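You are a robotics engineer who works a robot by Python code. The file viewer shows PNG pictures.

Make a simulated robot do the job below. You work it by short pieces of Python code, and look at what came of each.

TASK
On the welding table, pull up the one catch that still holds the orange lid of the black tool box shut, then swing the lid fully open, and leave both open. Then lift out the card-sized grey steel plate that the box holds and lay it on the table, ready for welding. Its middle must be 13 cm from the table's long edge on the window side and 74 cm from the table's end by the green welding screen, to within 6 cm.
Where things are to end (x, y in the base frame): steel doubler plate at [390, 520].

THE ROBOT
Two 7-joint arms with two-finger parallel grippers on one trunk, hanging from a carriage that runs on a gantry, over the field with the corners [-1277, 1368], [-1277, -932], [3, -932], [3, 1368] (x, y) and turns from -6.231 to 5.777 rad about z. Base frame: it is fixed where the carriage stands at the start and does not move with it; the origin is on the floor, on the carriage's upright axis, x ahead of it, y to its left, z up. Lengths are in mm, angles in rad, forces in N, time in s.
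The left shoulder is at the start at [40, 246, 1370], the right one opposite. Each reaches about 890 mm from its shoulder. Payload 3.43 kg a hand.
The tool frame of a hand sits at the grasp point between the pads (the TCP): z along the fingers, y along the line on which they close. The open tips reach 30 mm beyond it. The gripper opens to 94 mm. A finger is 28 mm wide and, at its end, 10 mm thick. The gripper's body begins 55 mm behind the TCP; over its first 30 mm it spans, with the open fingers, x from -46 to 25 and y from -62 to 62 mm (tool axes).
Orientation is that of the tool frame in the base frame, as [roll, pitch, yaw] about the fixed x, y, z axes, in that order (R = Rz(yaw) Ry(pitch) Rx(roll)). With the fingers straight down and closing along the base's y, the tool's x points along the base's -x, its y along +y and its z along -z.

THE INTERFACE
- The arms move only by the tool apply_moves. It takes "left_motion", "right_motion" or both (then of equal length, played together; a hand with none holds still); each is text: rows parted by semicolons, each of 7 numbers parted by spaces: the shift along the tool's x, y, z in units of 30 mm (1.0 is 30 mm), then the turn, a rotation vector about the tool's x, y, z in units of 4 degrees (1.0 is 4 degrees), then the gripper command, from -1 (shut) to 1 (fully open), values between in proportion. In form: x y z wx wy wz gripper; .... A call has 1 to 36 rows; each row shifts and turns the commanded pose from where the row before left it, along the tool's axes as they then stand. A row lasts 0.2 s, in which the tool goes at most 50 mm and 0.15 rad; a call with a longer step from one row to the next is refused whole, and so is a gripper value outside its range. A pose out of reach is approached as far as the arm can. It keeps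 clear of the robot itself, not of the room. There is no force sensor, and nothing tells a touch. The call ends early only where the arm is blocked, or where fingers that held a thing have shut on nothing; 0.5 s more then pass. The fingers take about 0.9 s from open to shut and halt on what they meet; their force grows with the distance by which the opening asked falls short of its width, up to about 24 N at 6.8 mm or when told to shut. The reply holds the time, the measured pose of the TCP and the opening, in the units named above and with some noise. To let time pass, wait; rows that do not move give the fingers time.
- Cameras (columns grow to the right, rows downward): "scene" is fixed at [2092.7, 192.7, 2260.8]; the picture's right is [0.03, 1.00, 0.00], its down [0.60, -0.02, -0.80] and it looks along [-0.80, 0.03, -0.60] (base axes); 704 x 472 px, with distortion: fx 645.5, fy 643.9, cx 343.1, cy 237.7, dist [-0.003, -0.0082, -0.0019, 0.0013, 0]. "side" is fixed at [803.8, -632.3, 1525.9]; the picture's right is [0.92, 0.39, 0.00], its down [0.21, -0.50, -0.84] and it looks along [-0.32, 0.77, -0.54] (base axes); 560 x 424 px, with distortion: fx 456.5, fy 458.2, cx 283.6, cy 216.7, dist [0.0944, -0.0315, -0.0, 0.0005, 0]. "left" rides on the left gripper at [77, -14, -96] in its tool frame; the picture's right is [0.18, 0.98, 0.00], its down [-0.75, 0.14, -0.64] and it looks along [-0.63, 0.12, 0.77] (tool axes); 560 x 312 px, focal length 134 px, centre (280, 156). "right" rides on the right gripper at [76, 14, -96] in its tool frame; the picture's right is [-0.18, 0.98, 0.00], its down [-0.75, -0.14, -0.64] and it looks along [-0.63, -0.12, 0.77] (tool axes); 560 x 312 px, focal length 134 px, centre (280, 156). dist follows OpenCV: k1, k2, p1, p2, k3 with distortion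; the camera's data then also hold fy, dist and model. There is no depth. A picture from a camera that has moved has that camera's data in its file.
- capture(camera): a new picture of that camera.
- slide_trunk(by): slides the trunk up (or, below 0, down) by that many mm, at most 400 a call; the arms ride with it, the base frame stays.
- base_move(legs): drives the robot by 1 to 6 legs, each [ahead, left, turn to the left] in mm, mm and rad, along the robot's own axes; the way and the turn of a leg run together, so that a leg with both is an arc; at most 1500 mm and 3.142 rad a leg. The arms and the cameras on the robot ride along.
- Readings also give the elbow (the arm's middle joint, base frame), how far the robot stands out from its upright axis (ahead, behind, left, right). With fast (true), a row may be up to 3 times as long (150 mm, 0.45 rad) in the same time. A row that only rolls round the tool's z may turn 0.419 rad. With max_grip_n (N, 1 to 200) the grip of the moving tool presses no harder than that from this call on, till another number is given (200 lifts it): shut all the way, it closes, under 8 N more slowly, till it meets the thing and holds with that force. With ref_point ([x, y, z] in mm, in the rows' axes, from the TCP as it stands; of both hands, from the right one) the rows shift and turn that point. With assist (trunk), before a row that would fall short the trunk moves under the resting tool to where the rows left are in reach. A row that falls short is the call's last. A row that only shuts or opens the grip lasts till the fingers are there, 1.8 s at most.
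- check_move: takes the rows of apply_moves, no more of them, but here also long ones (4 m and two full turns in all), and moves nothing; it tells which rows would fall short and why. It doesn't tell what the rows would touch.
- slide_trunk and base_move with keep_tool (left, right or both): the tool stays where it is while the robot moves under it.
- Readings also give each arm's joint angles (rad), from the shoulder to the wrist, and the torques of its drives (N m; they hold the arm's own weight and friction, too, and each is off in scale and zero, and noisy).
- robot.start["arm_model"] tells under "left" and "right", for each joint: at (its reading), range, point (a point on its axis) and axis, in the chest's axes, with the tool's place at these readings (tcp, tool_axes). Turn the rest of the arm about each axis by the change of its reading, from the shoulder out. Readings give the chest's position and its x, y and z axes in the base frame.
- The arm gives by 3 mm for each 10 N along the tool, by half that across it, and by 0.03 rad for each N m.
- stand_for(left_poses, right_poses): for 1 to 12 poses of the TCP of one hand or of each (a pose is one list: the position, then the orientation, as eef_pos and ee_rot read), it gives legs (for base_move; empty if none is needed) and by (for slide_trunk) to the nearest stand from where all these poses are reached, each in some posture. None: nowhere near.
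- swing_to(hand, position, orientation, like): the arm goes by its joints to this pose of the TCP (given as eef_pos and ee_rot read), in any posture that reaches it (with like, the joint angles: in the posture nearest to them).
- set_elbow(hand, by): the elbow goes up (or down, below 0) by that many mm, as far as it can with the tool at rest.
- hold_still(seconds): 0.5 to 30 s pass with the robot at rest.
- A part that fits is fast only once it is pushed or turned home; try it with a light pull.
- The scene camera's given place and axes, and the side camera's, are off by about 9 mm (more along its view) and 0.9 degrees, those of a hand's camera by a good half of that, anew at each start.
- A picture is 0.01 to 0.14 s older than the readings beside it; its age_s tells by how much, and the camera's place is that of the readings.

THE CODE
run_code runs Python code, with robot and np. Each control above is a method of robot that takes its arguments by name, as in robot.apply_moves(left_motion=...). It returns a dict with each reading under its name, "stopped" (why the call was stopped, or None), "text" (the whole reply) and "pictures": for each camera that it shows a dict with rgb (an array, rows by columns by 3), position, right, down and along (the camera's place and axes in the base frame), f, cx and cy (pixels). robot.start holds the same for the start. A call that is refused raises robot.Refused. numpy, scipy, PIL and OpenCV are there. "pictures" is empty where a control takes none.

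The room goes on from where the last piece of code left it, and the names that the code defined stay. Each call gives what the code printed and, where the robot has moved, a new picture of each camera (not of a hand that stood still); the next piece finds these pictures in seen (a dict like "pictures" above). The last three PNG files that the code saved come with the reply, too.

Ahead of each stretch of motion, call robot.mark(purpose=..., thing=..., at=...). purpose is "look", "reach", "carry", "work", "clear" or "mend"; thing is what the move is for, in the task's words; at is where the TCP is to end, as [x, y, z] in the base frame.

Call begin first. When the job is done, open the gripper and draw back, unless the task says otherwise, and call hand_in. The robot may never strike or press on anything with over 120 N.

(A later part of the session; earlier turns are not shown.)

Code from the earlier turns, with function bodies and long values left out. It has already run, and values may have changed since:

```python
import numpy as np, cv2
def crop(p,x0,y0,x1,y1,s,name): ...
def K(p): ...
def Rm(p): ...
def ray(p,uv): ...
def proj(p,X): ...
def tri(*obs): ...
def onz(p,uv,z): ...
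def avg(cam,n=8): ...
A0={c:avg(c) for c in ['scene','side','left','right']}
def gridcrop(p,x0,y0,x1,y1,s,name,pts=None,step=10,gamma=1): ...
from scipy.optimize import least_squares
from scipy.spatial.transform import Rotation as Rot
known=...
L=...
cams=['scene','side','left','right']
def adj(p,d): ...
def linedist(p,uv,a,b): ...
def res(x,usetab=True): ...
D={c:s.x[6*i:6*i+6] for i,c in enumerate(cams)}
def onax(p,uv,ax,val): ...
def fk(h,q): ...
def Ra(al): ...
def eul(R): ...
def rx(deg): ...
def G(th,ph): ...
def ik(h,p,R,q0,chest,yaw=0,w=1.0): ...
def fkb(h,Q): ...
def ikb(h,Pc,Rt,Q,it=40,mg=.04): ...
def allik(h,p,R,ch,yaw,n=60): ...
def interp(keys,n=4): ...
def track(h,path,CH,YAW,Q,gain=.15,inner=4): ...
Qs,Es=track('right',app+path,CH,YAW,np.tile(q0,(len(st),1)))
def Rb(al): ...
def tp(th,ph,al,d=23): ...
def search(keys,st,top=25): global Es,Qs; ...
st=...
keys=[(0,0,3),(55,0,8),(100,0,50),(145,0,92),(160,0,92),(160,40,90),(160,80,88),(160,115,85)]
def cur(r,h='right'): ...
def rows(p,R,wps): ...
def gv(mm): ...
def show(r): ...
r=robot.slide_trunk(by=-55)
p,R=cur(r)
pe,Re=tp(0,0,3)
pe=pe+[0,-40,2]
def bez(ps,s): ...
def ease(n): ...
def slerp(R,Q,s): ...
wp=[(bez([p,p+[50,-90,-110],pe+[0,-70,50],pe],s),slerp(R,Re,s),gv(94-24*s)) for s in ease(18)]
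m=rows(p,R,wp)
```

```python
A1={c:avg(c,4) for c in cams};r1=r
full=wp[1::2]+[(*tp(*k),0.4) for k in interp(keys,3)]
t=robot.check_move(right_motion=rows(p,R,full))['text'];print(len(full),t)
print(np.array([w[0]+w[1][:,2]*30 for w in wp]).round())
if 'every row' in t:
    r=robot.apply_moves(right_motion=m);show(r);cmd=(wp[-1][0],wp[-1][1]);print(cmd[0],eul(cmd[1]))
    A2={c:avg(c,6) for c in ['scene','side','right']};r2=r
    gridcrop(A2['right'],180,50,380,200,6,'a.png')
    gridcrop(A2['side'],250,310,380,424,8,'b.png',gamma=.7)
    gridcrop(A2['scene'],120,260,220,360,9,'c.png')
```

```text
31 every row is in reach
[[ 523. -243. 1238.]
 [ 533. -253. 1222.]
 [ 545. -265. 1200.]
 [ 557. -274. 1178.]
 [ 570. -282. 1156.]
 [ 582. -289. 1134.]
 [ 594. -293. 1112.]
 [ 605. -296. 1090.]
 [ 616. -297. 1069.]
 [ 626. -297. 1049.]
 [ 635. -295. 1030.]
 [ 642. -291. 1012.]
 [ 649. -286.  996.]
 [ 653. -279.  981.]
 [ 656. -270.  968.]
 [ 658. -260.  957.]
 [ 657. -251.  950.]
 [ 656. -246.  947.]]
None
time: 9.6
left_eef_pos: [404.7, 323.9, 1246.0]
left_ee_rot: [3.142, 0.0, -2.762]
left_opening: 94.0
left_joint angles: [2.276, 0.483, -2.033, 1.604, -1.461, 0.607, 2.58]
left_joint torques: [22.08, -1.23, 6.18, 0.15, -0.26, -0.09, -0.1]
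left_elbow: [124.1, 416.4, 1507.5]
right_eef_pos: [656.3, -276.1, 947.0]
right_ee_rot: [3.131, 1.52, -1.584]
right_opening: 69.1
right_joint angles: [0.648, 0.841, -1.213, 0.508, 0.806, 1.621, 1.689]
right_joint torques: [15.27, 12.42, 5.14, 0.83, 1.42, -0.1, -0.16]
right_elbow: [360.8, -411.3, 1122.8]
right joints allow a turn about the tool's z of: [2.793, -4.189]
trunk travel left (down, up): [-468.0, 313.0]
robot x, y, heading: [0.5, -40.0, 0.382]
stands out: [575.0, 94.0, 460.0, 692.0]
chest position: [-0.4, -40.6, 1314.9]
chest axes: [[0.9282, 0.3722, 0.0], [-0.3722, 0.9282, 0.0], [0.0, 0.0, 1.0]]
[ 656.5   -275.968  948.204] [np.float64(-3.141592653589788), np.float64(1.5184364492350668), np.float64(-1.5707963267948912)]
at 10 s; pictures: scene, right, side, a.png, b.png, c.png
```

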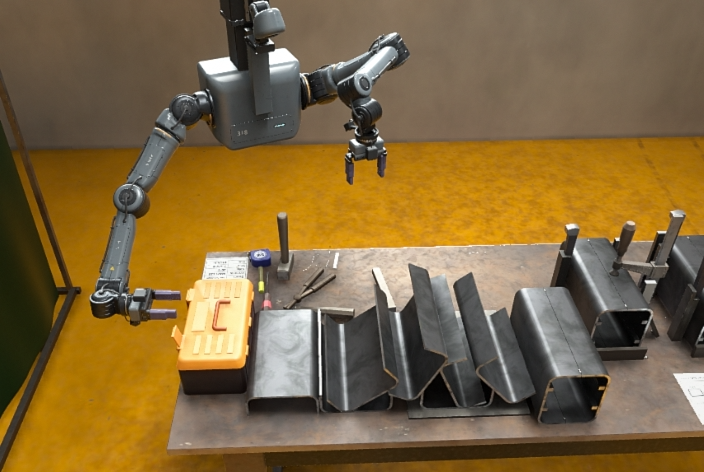

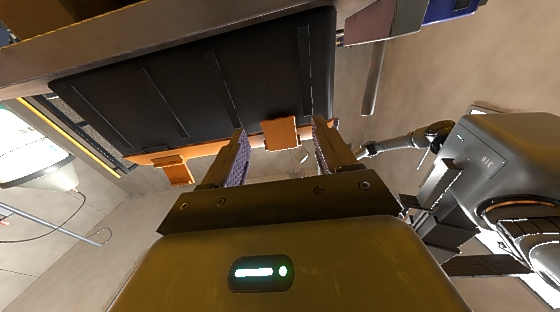

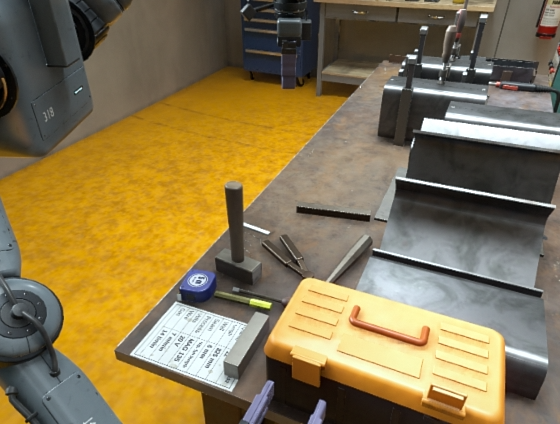

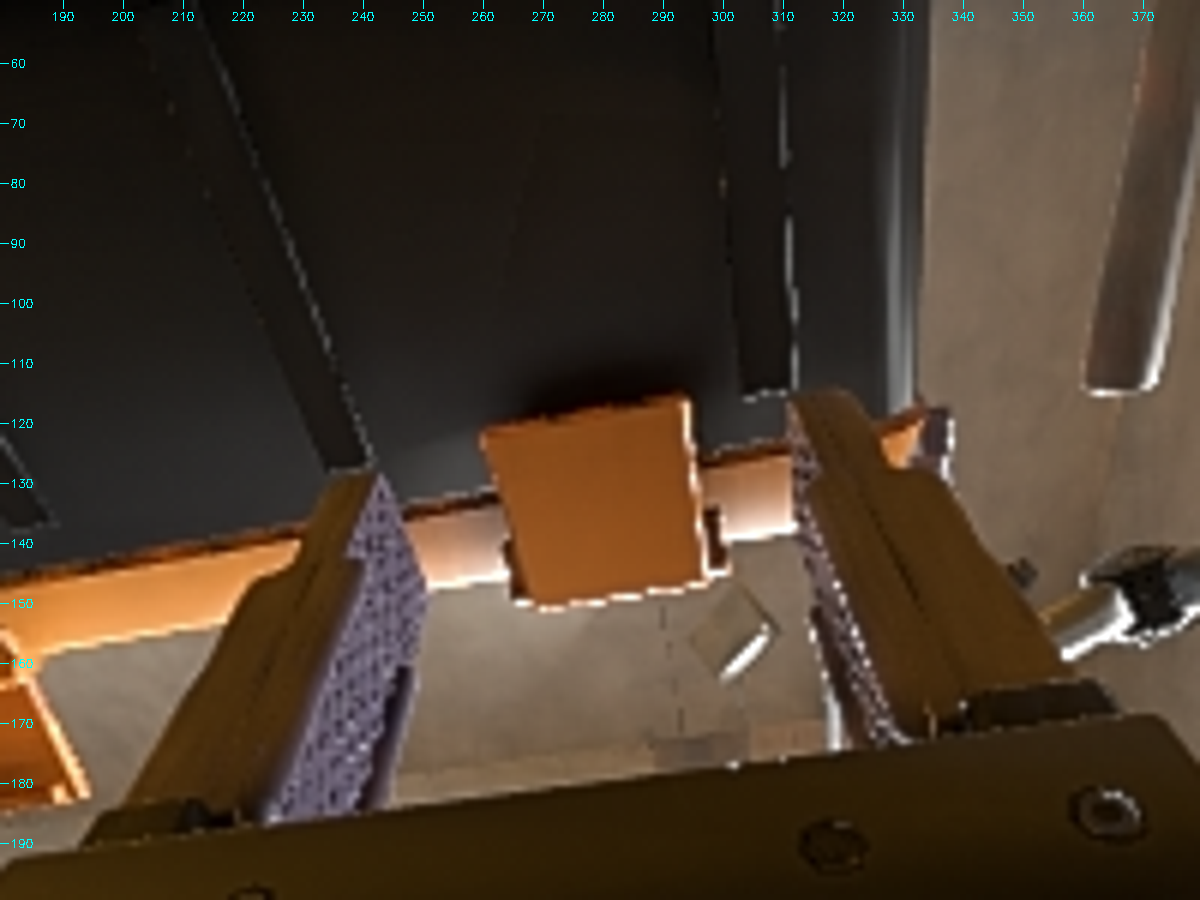

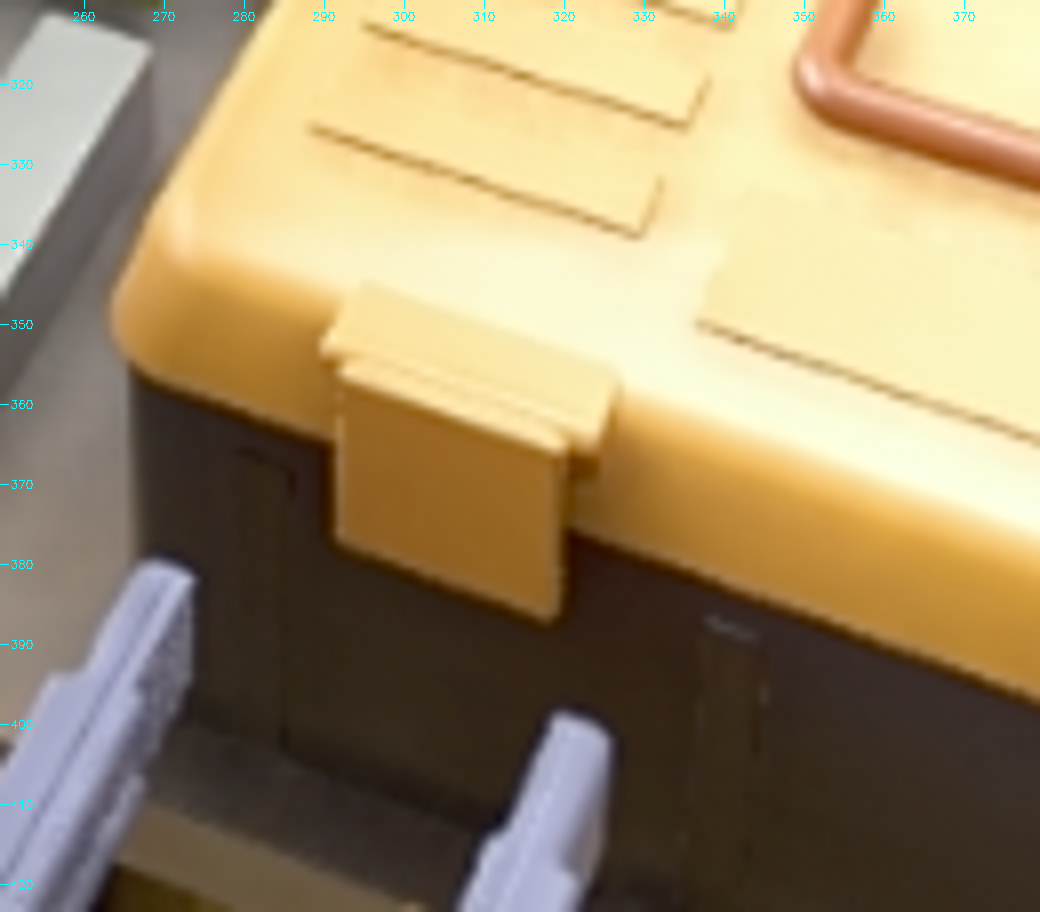

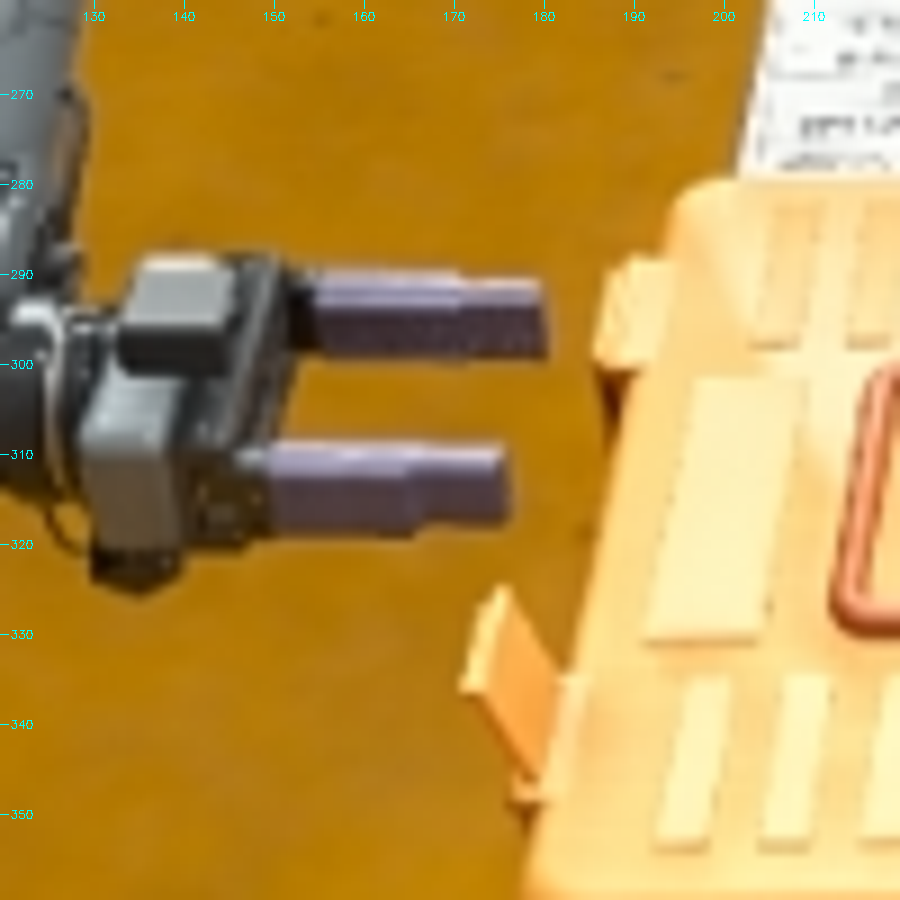

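```python
gridcrop(A2['right'],135,135,215,200,13,'a.png',gamma=.8)
p2,R2=cur(r2)
def T2(v):return p2+R2@np.array(v,float)
tips=[T2([sx*11,sy*y,30]) for sx in(-1,1) for sy in(-1,1) for y in(34.55,44.55)]
catch=[[x,-215,z] for x in(634.7,678.7) for z in(938,985)]
gridcrop(A2['right'],225,100,345,170,10,'b.png',pts=tips+catch,gamma=.7)
gridcrop(adj(A2['side'],D['side']),250,340,350,424,10,'c.png',pts=tips+catch)
print(proj(adj(A2['scene'],D['scene']),[T2([0,34.55,30]),T2([0,-44.55,30])]))
```

```text
[[180.169 296.371]
 [175.713 314.52 ]]
at 10 s; pictures: a.png, b.png, c.png
```

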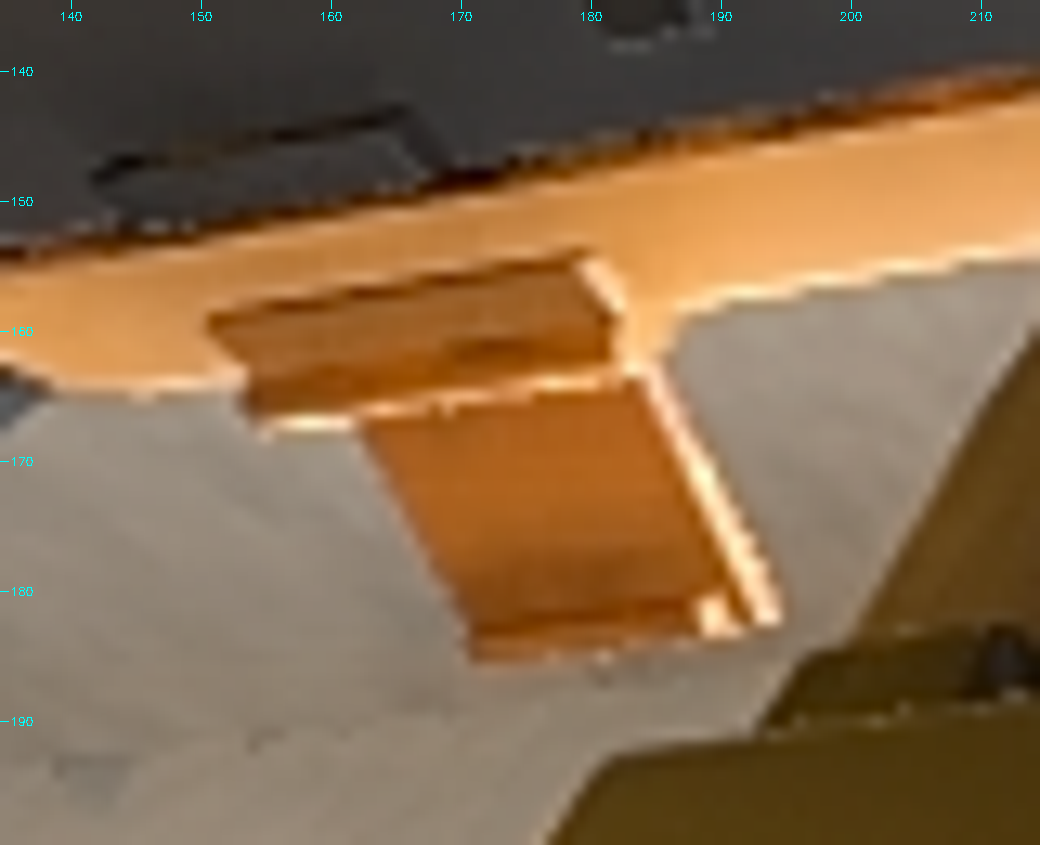

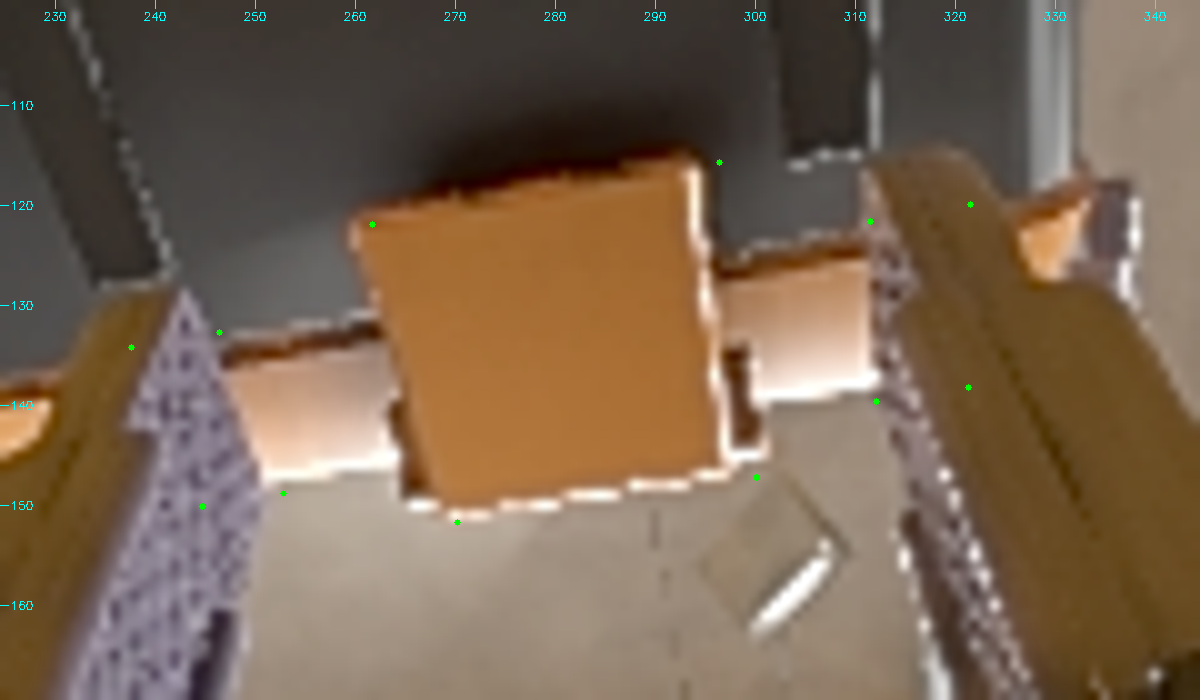

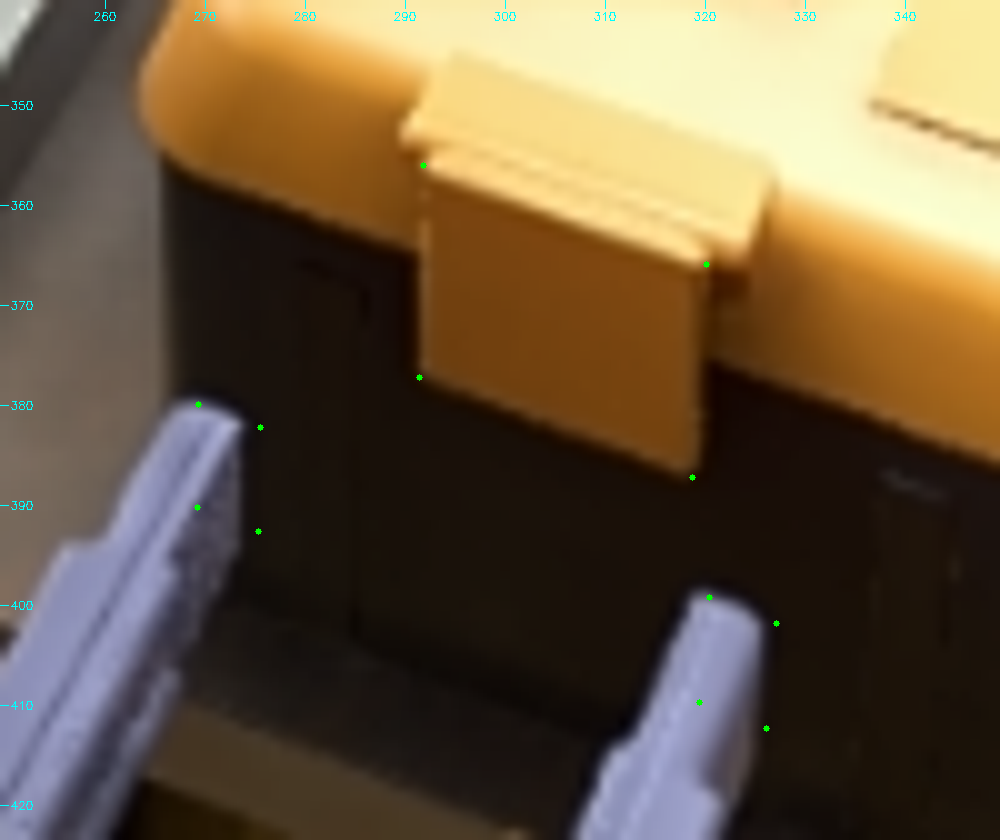

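```python
def adjh(p,d):
    q=dict(p);M=Rm(p).T;R=Rot.from_rotvec(M@d[3:]).as_matrix()
    q['position']=p['position']+M@d[:3]
    for k in['right','down','along']:q[k]=R@p[k]
    return q
known2=[k for k in known if k[0]=='side']+[('scene',k[1],np.array(k[2])+[2,0,0]) for k in known if k[0]=='scene']
known2+=[('side',(273.6,381.6),T2([-13,34.55,30])),('side',(273.3,393.3),T2([13,34.55,30])),('side',(322.3,399.2),T2([-13.5,-39.55,30])),('side',(270.5,380),T2([-13.5,39.55,30])),
('scene',(180.05,296.3),T2([0,34.55,30])),('scene',(175.9,314.6),T2([0,-44.55,30])),
('r2',(242.8,128.0),T2([13.5,-34.55,30])),('r2',(250.9,149),T2([-13.5,-34.55,30])),('r2',(310.7,116.0),T2([13.5,34.55,30]))]
L2={k:dict(v) for k,v in L.items()}
L2.update({'cb1':{'side':(291.3,377),'r2':(293.6,116.3)},'cb2':{'side':(318.5,387.3),'r2':(259.5,121.8)},'ct1':{'side':(291.7,356.3),'r2':(297.0,146.5),'scene':(187.3,289.5)},'ct2':{'side':(319.6,366.3),'r2':(268,151.2),'scene':(185.3,299.5)},
'm2':{'side':(324,365.3),'scene':(187,300.3),'r2':(265,150.3)},'m1':{'side':(289.6,352.3),'r2':(301.3,145.2),'scene':(190,288)},
'mo2':{'side':(465,413.5),'scene':(176.7,347.6),'r2':(154.8,168)}})
L2['oc1']['r2']=(193,183);L2['oc2']['r2']=(171,185.5)
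names2=list(L2);PIC=dict(A0);PIC['r2']=A2['right'];cid={'scene':0,'side':1,'left':2,'right':3,'r2':3}
X0=np.array([tri(*[(PIC[c],uv) for c,uv in L2[n].items()])[0] for n in names2])
def res2(x):
    C={c:adjh(PIC[c],x[6*i:6*i+6]) for c,i in cid.items()};X=dict(zip(names2,x[24:].reshape(-1,3)));r=[]
    for i in range(4):
        k=1 if i<2 else .55
        r+=list(x[6*i:6*i+3]/(7*k))+list(x[6*i+3:6*i+6]/(.011*k))
    for c,uv,Y in known2:r+=list((proj(C[c],Y)[0]-uv)/(.8 if c!='scene' else .5))
    for n in names2:
        for c,uv in L2[n].items():r+=list((proj(C[c],X[n])[0]-uv)/.6)
    zs=[X[n][2] for n in['r1','r2','r3','r4']];r+=list((zs-np.mean(zs))/.5)
    r+=[(X['chalk'][2]-X['corner'][2]-5)/2]
    return np.array(r)
s=least_squares(res2,np.r_[np.zeros(24),X0.ravel()],x_scale=np.r_[np.tile([5,5,5,.01,.01,.01],4),np.ones(X0.size)*5])
print(s.cost*2,len(s.fun)-len(s.x));print(s.x[:24].reshape(4,6))
for n,X in zip(names2,s.x[24:].reshape(-1,3)):print(n,X.round(1))
print(s.fun[24:24+2*len(known2)].reshape(-1,2).round(1).tolist())
DD={c:s.x[6*i:6*i+6] for c,i in cid.items()}
def cal(p,c):return adjh(p,DD[c])
sc,sd,h2=cal(A0['scene'],'scene'),cal(A0['side'],'side'),cal(A2['right'],'right')
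def line_yz(obsA,obsB):
    # lines parallel to x: intersect two rays in the y-z plane
    (o1,v1),(o2,v2)=ray(*obsA),ray(*obsB);t=np.linalg.solve(np.c_[v1[1:],-v2[1:]],(o2-o1)[1:]);return (o1+v1*t[0]).round(1),(o2+v2*t[1]).round(1)
print('rim',line_yz((sd,(325,377.5)),(h2,(255,134.7))),line_yz((sd,(285,363.3)),(h2,(304,126))))
print('rib top',line_yz((sd,(341,388.3)),(h2,(237,127.8))),line_yz((sd,(282,367)),(h2,(307,115.5))))
print('hinges',[onz(sc,uv,960) for uv in[(252,291),(251.5,299.5),(249.5,317),(249,325.5),(247,345),(246,354)]],tri((sc,(252,295)),(cal(A0['left'],'left'),(208.3,109.5))))
print('keeper',[onax(h2,uv,1,-206) for uv in[(141.5,148.5),(164.5,144),(145,153)]])
print('open catch near edge base',onax(sd,(426.7,397),0,826),onax(sd,(460.5,409.5),0,870),onax(h2,(183.6,163.5),0,826),onax(h2,(185.5,163),0,826),onax(h2,(194.8,182),0,826),onax(sc,(179,346),0,870))
```

```text
38.641624798990165 97
[[ 2.123 -3.46   3.044  0.001  0.001  0.005]
 [-8.232  1.84  -5.82  -0.002  0.003 -0.01 ]
 [ 0.194  0.002  2.263 -0.003 -0.001  0.005]
 [ 0.944  2.455  3.329  0.003  0.004  0.005]]
corner [ 289.9 -222.9  851.4]
hammer [ 396.2   60.1 1078.4]
tape [347.6 -29.2 884.7]
pliers [548.4 101.  866.2]
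marker [489.6 -18.9 861.7]
chalk [397.4 225.2 856.3]
h1 [ 700.6 -117.7  993.6]
h2 [ 807.9 -116.5  993.9]
lab1 [ 694.7 -180.6  989.4]
lab2 [ 813.  -179.8  988.9]
r1 [ 609.9 -164.6  989.1]
r2 [ 678.9 -164.6  989.1]
r3 [ 828.6 -164.3  989.3]
r4 [ 897.7 -163.9  989.2]
oc1 [ 827.  -215.4 1027.5]
oc2 [ 869.5 -214.8 1027.7]
bar [529.7 -64.7 886.3]
cb1 [ 637.2 -215.8  941. ]
cb2 [ 680.3 -215.4  940.2]
ct1 [ 637.4 -215.4  985.9]
ct2 [ 680.2 -215.5  985.8]
m2 [ 685.3 -211.1  986.1]
m1 [ 631.6 -210.6  987.3]
mo2 [ 874.9 -209.3  988.4]
[[-0.4, 0.4], [-0.4, -0.2], [-0.1, -0.1], [-0.0, -0.0], [-0.0, -0.0], [-0.7, -0.1], [1.0, 0.3], [-0.2, 0.2], [0.6, -0.3], [0.5, 0.4], [-0.0, 0.5], [0.6, -0.1], [0.6, -0.0], [0.0, -0.2], [0.5, 0.4], [0.8, -0.2], [-0.3, 0.3]]
rim (array([ 688.1, -210. ,  959.3]), array([ 692.5, -210. ,  959.3])) (array([ 624.3, -210. ,  958.8]), array([ 625.2, -210. ,  958.8]))
rib top (array([ 712.9, -207.9,  945.8]), array([ 713.9, -207.9,  945.8])) (array([ 618.8, -208.5,  945.9]), array([ 620.2, -208.5,  945.9]))
hinges [array([622.9, -28.4, 960. ]), array([660.9, -27.1, 960. ]), array([735.3, -27.4, 960. ]), array([769.9, -26.2, 960. ]), array([845.5, -25.9, 960. ]), array([878.7, -25.9, 960. ])] (array([642.9, -26.5, 961.6]), [0.4, 0.4])
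keeper [array([ 870.4, -206. ,  952.1]), array([ 830.3, -206. ,  951.4]), array([ 871.7, -206. ,  960.4])]
open catch near edge base [ 826.  -222.2 1009.2] [ 870.  -201.3  982.8] [ 826.  -205.5  991.1] [ 826. -202.  993.] [ 826.  -211.7 1029.8] [ 870.  -203.   989.5]
at 10 s; pictures: none, as the robot has not moved
```

```python
XC=658.8
Hh=np.array([XC,-26.5,960.]);Pv=np.array([XC,-207.6,983.4]);G0=np.array([XC,-213.5,945.])
gt=np.array([-2.0,0,24.3])   # grip point in the tool frame
def tp(th,ph,al):
    R=Rb(al);return G(th,ph)-R@gt,R
p,R=cur(r)
pg,Rg=tp(0,0,0);print(pg,pg+Rg[:,2]*30)
robot.mark(purpose='reach',thing='the shut catch of the tool box',at=[float(v) for v in pg])
q=pg+[0,-1.2,0]
wp=[(bez([p,[q[0],p[1]+14,q[2]],q],s),slerp(R,Rg,s),gv(70-16*min(1,1.5*s))) for s in(.2,.48,.74,.92,1)]
t=robot.check_move(right_motion=rows(p,R,wp+[(*tp(*k),0) for k in interp([(0,0,0),(48,0,3),(140,0,95),(160,0,97),(160,115,88)],5)]))['text'];print(t)
if 'every row' in t:
    r=robot.apply_moves(right_motion=rows(p,R,wp));show(r)
    def look(r,boxes=None):
        global A
        A={c:cal(avg(c,5),c) for c in ['scene','side','right']}
        p,R=cur(r);g=p+R@gt
        gridcrop(A['right'],215,85,345,185,9,'a.png',gamma=.8)
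        u,v=proj(A['side'],g)[0].astype(int);v=min(v,424-50);gridcrop(A['side'],u-60,v-50,u+60,v+50,9,'b.png')
        u,v=proj(A['scene'],g)[0].astype(int);gridcrop(A['scene'],u-45,v-35,u+55,v+65,9,'c.png')
        return A
    A3=look(r);r3=r
```

```text
[ 658.8 -237.8  943. ] [ 658.8 -207.8  943. ]
every row is in reach
None
time: 10.9
left_eef_pos: [404.7, 323.9, 1246.0]
left_ee_rot: [3.142, 0.0, -2.762]
left_opening: 94.0
left_joint angles: [2.276, 0.483, -2.033, 1.604, -1.461, 0.607, 2.58]
left_joint torques: [21.95, -1.83, 5.93, -0.25, -0.11, -0.12, -0.08]
left_elbow: [127.0, 419.7, 1507.2]
right_eef_pos: [656.5, -239.8, 943.0]
right_ee_rot: [-2.951, 1.569, -1.378]
right_opening: 54.0
right_joint angles: [0.653, 0.801, -1.236, 0.545, 0.829, 1.555, 1.693]
right_joint torques: [16.21, 12.66, 5.5, 0.87, 1.57, -0.08, -0.14]
right_elbow: [363.2, -399.7, 1114.0]
right joints allow a turn about the tool's z of: [2.967, -4.363]
trunk travel left (down, up): [-468.0, 313.0]
robot x, y, heading: [0.6, -40.0, 0.382]
stands out: [583.0, 94.0, 459.0, 655.0]
chest position: [-0.4, -40.6, 1314.9]
chest axes: [[0.9282, 0.3722, 0.0], [-0.3722, 0.9282, 0.0], [0.0, 0.0, 1.0]]
at 11 s; pictures: scene, right, side, a.png, b.png, c.png
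```

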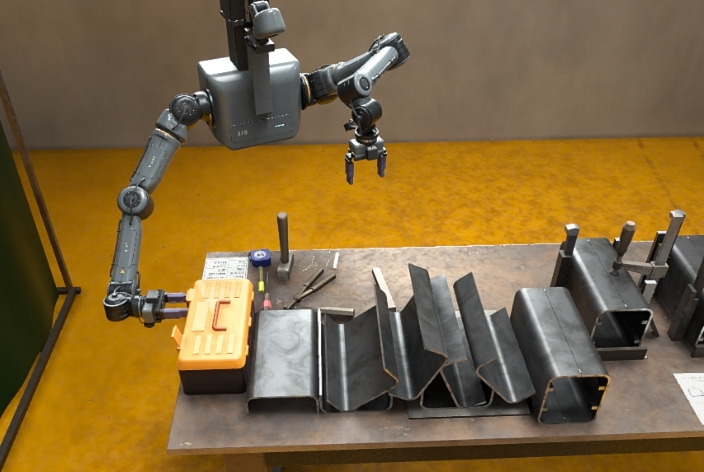

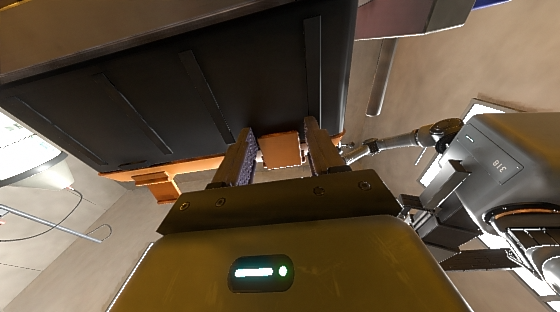

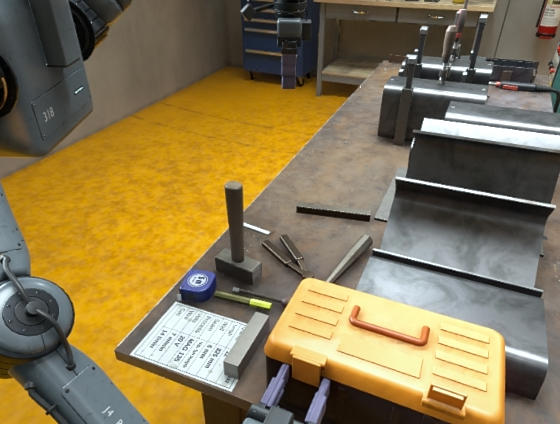

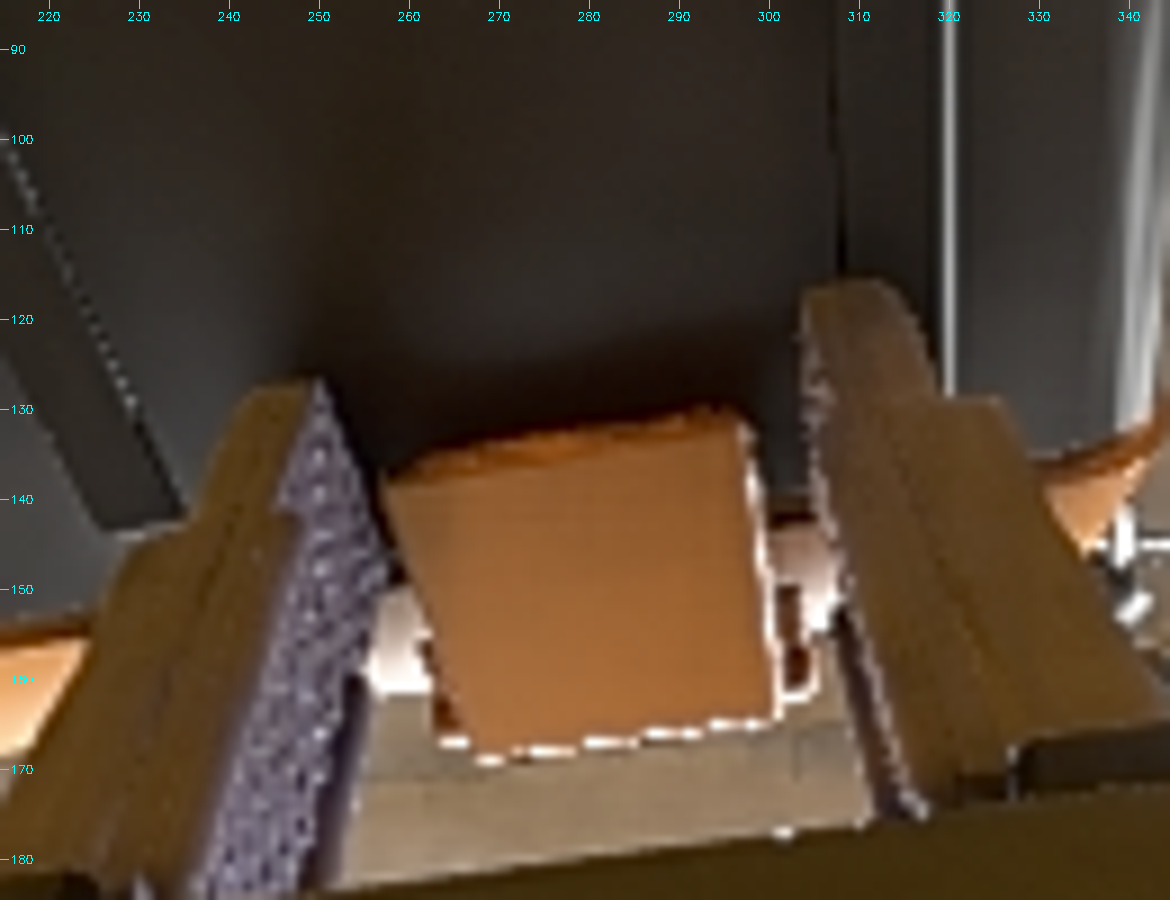

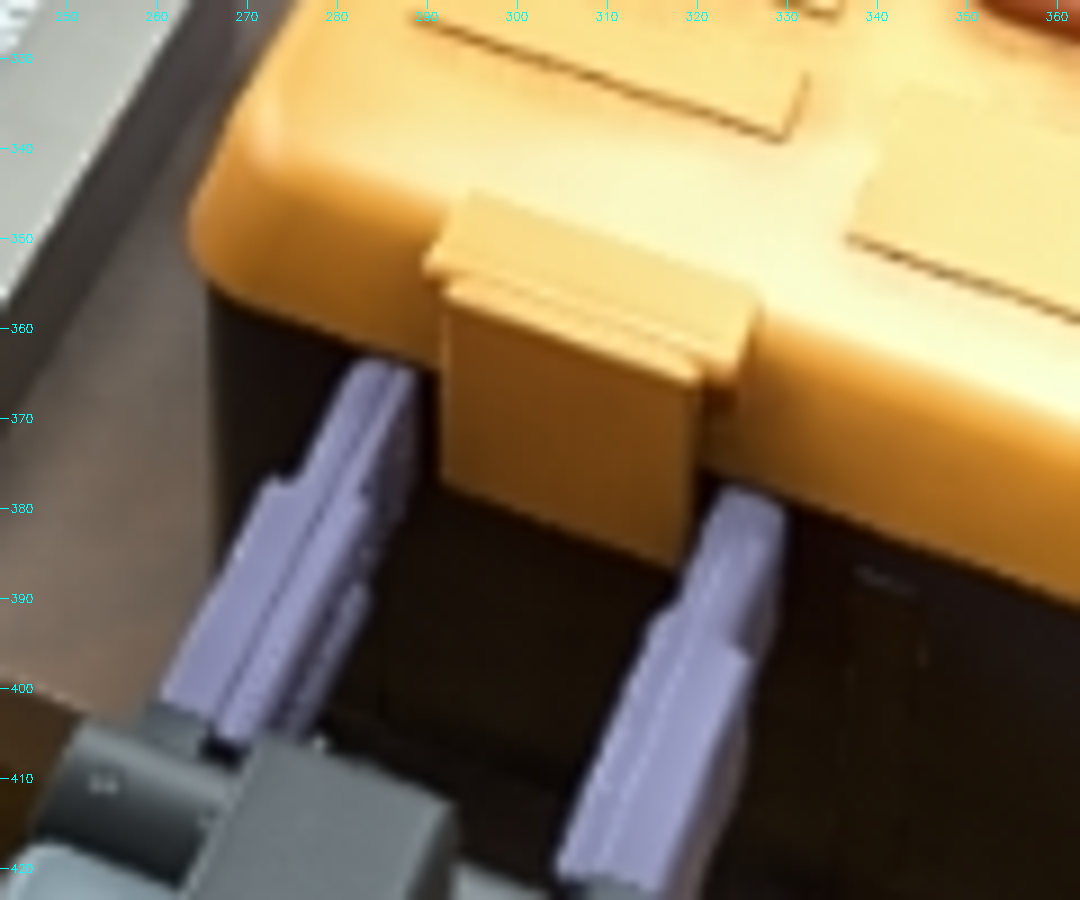

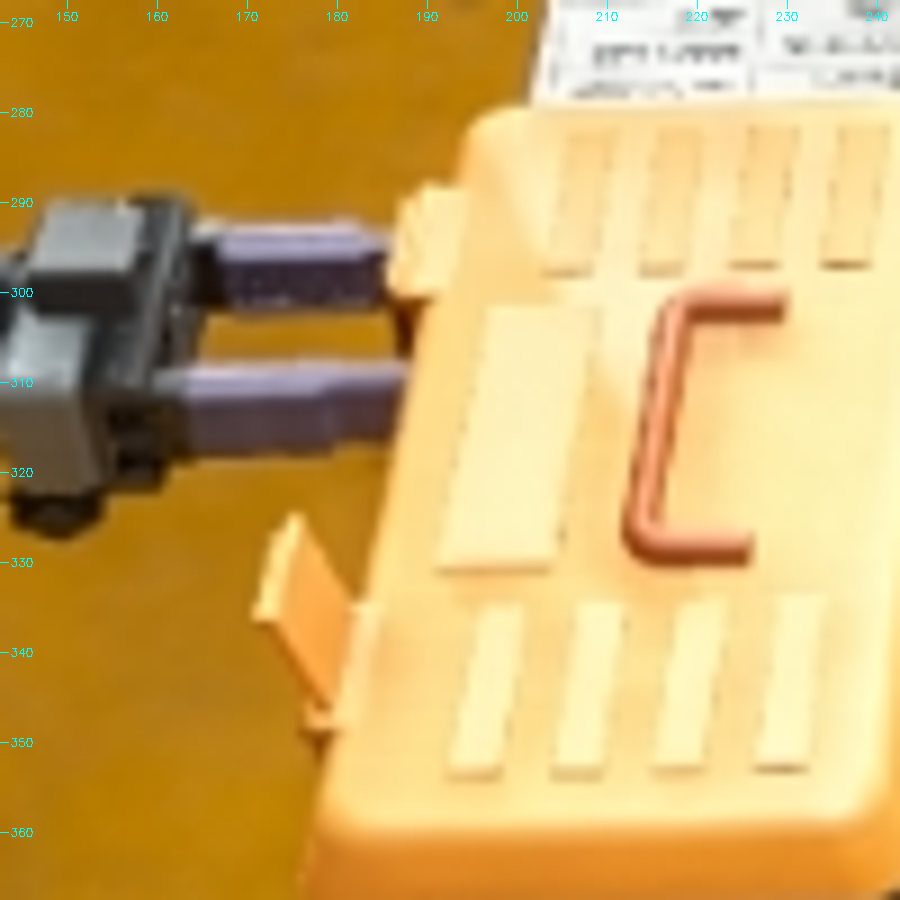

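```python
p,R=cur(r)
q=np.array([658.5,-237.6,943.])
r=robot.apply_moves(right_motion=rows(p,R,[(p+(q-p)*[1,.5,1],R,gv(48)),(q,R,gv(48)),(q,R,-1)]),max_grip_n=14)
def brief(r):print(r['stopped'],r['time'],r['right_eef_pos'],'al',np.degrees(np.arctan2(-cur(r)[1][2,2],cur(r)[1][1,2])).round(1),'ytool',cur(r)[1][:,1],r['right_opening'],r['right_joint angles'],r['right_joint torques'])
brief(r)
if 36<r['right_opening']<47:
    p,R=cur(r);gt=R.T@(G0-p);gt[1]=0;print('gt',gt)
    gt[2]=min(gt[2],25.5)
    ks=[(4,0,0),(10,0,0),(17,0,1),(25,0,2),(32,0,3)]
    robot.mark(purpose='work',thing='the shut catch of the tool box',at=[float(v) for v in tp(160,0,97)[0]])
    r=robot.apply_moves(right_motion=rows(p,R,[(*tp(*k),-1) for k in ks]));brief(r);print(tp(*ks[-1])[0])
A4=look(r);r4=r
```

```text
None 12.1 [659.8, -236.2, 942.2] al 0.1 ytool [-1.    -0.002 -0.   ] 43.9 [0.661, 0.791, -1.232, 0.527, 0.81, 1.566, 1.681] [16.59, 11.23, 5.73, 1.06, 1.51, -0.03, -0.12]
gt [-2.841  0.    22.697]
None 13.6 [659.2, -255.3, 952.6] al 3.0 ytool [-1.     0.001 -0.006] 43.3 [0.674, 0.848, -1.293, 0.559, 0.895, 1.539, 1.759] [16.31, 14.05, 5.66, 0.12, 1.38, -0.17, 0.15]
[ 658.8   -255.767  952.313]
at 14 s; pictures: scene, right, side, a.png, b.png, c.png
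```

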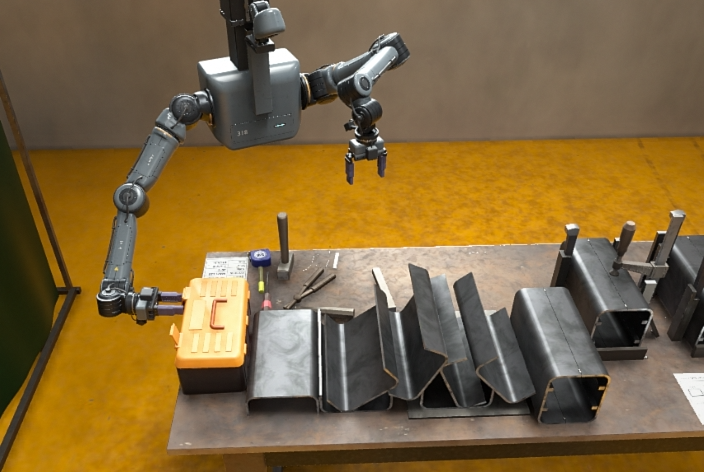

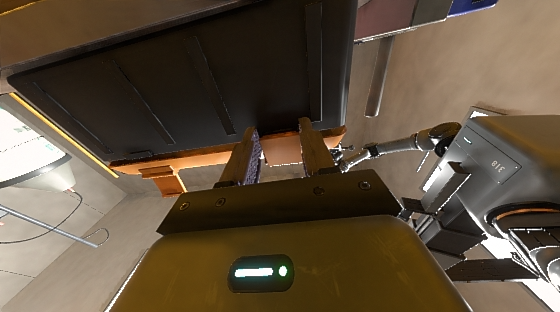

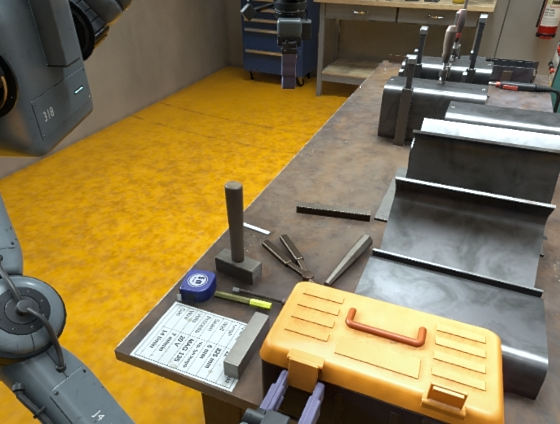

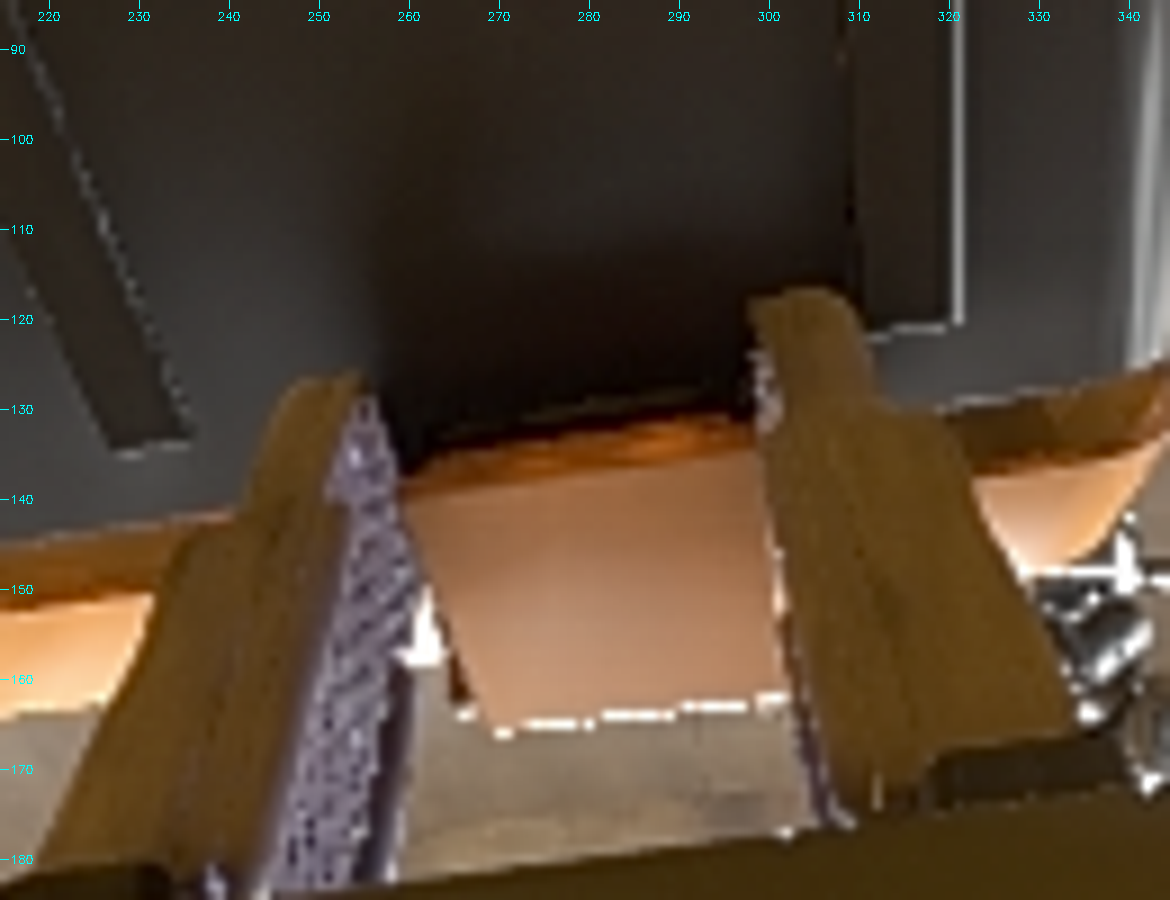

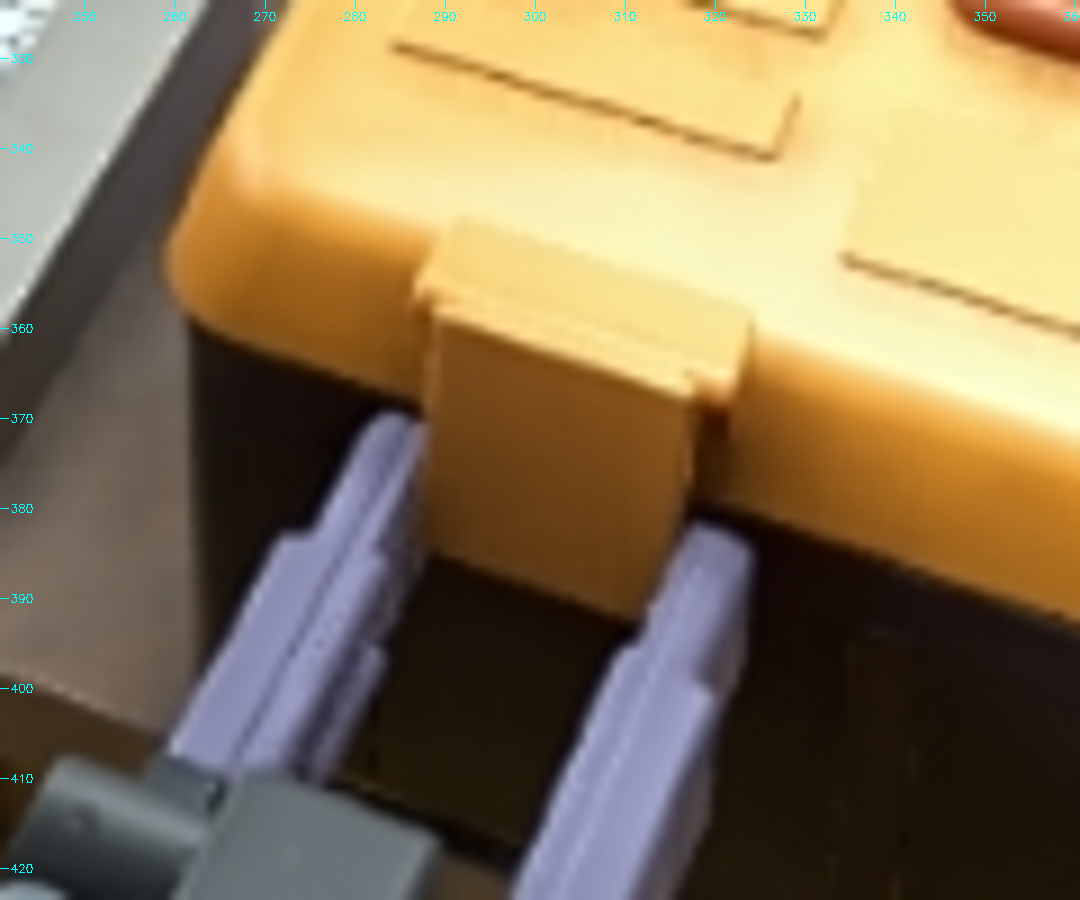

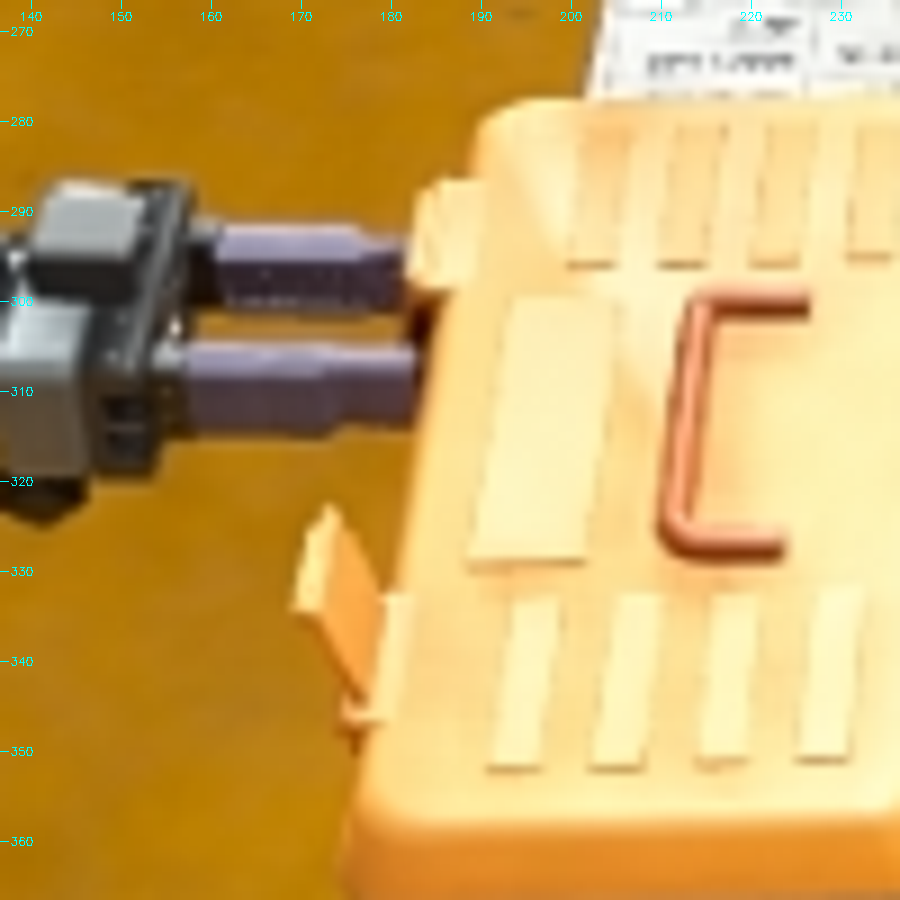

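```python
XX=dict(zip(names2,s.x[24:].reshape(-1,3)))
def tm(a,b,uv,w=6,sr=10,up=8):
    ga,gb=[cv2.cvtColor(p['rgb'],cv2.COLOR_RGB2GRAY).astype(np.float32) for p in(a,b)]
    t=cv2.resize(cv2.getRectSubPix(ga,(2*w+1,2*w+1),tuple(map(float,uv))),None,fx=up,fy=up,interpolation=cv2.INTER_CUBIC)
    i=cv2.resize(cv2.getRectSubPix(gb,(2*(w+sr)+1,)*2,tuple(map(float,uv))),None,fx=up,fy=up,interpolation=cv2.INTER_CUBIC)
    m=cv2.matchTemplate(i,t,cv2.TM_CCOEFF_NORMED);_,v,_,l=cv2.minMaxLoc(m);return np.array(uv)+np.array(l)/up-sr,v
obs=[]
for n in['h1','h2','lab1','lab2','r1','r2','r3','r4','oc1','oc2']:
    for c in('side','scene'):
        uv,v=tm(A0[c],A4[c],L2[n][c],sr=6);d=uv-L2[n][c]
        if v>.8:obs.append((n,c,d))
        print(n,c,d,round(v,2))
BC=np.array([753.5,-118,851])
def boxT(X,b):return BC+Rot.from_euler('z',b[2],degrees=True).apply(X-BC)+[b[0],b[1],0]
def lidT(X,b,ph):return boxT(Hh+rx(ph)@(X-Hh),b)
def catT(X,b,ph,th):return lidT(Pv+rx(th)@(X-Pv),b,ph)
f=lambda x:np.concatenate([proj(A4[c],lidT(XX[n],x[:3],x[3]))[0]-proj(A4[c],XX[n])[0]-d for n,c,d in obs])
o=least_squares(f,np.zeros(4),loss='soft_l1',f_scale=.3);print(o.x,o.fun.std());bx=o.x[:3];ph=o.x[3]
for th in(10,13,16,19):print(th,proj(A4['side'],catT(XX['cb1'],bx,ph,th)),proj(A4['right'],[catT(XX[n],bx,ph,th) for n in('cb2','ct2')]).ravel())
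```

```text
h1 side [-3.625  1.875] 0.99
h1 scene [-3.25 -1.5 ] 0.98
h2 side [-2.75   0.875] 0.99
h2 scene [-2.25 -1.5 ] 0.99
lab1 side [-2.875  2.125] 0.98
lab1 scene [-3.625 -1.625] 0.96
lab2 side [-1.375  0.625] 0.97
lab2 scene [-2.75  -1.625] 0.95
r1 side [-4.125  2.875] 0.98
r1 scene [-0.125 -1.875] 0.72
r2 side [-3.125  2.25 ] 0.96
r2 scene [-3.5  -1.75] 0.92
r3 side [-0.625  0.625] 0.96
r3 scene [-2.25  -1.625] 0.97
r4 side [-0.875 -0.75 ] 0.98
r4 scene [-1.625 -1.75 ] 0.94
oc1 side [ 0.25  -0.875] 0.99
oc1 scene [-2.125 -1.625] 0.99
oc2 side [ 0.625 -1.375] 0.99
oc2 scene [-1.875 -1.875] 0.99
[-3.231 -9.283  1.713  2.04 ] 0.17295057860999669
10 [[286.117 383.786]] [257.772 139.528 268.834 165.883]
13 [[285.623 384.5  ]] [257.682 141.369 268.918 165.986]
16 [[285.14  385.143]] [257.628 143.304 269.002 166.071]
19 [[284.668 385.711]] [257.613 145.327 269.084 166.139]
at 14 s; pictures: none, as the robot has not moved
```

```python
p,R=cur(r);Pn=lidT(Pv,bx,ph);Pn[0]=p[0];Pt=R.T@(Pn-p);print(Pn,Pt)
def stage1(aend,n=20):
    wp=[]
    for s_ in ease(n):
        al=3+(aend-3)*s_;Q=Rb(al)
        P_=Pn+np.array([XC-p[0],9*np.clip((al-45)/50,0,1),-5.3*np.clip((al-12)/30,0,1)])
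        wp.append((P_-Q@Pt,Q,-1))
    return wp
for ae in(100,110,120,130,150):
    print(ae,robot.check_move(right_motion=rows(p,R,stage1(ae,24)))['text'])
```

```text
[ 659.2   -218.726  989.831] [-39.064  -0.183  34.609]
100 every row is in reach
110 every row is in reach
120 every row is in reach
130 right hand would fall short: row 24 (row 24: joint 3, 5 at its end (1 is at the shoulder); short by 4.0 mm and 0.052 rad; another posture of the arm reaches the last pose; with assist the robot looks for a place from which the rows are in reach)
150 right hand would fall short: row 21, 22, 23 (row 21: joint 3, 5 at its end (1 is at the shoulder); short by 6.0 mm and 0.105 rad; the last pose is in reach with the trunk moved by 50.0 mm; with assist the robot looks for a place from which the rows are in reach)
at 14 s; pictures: scene, side
```

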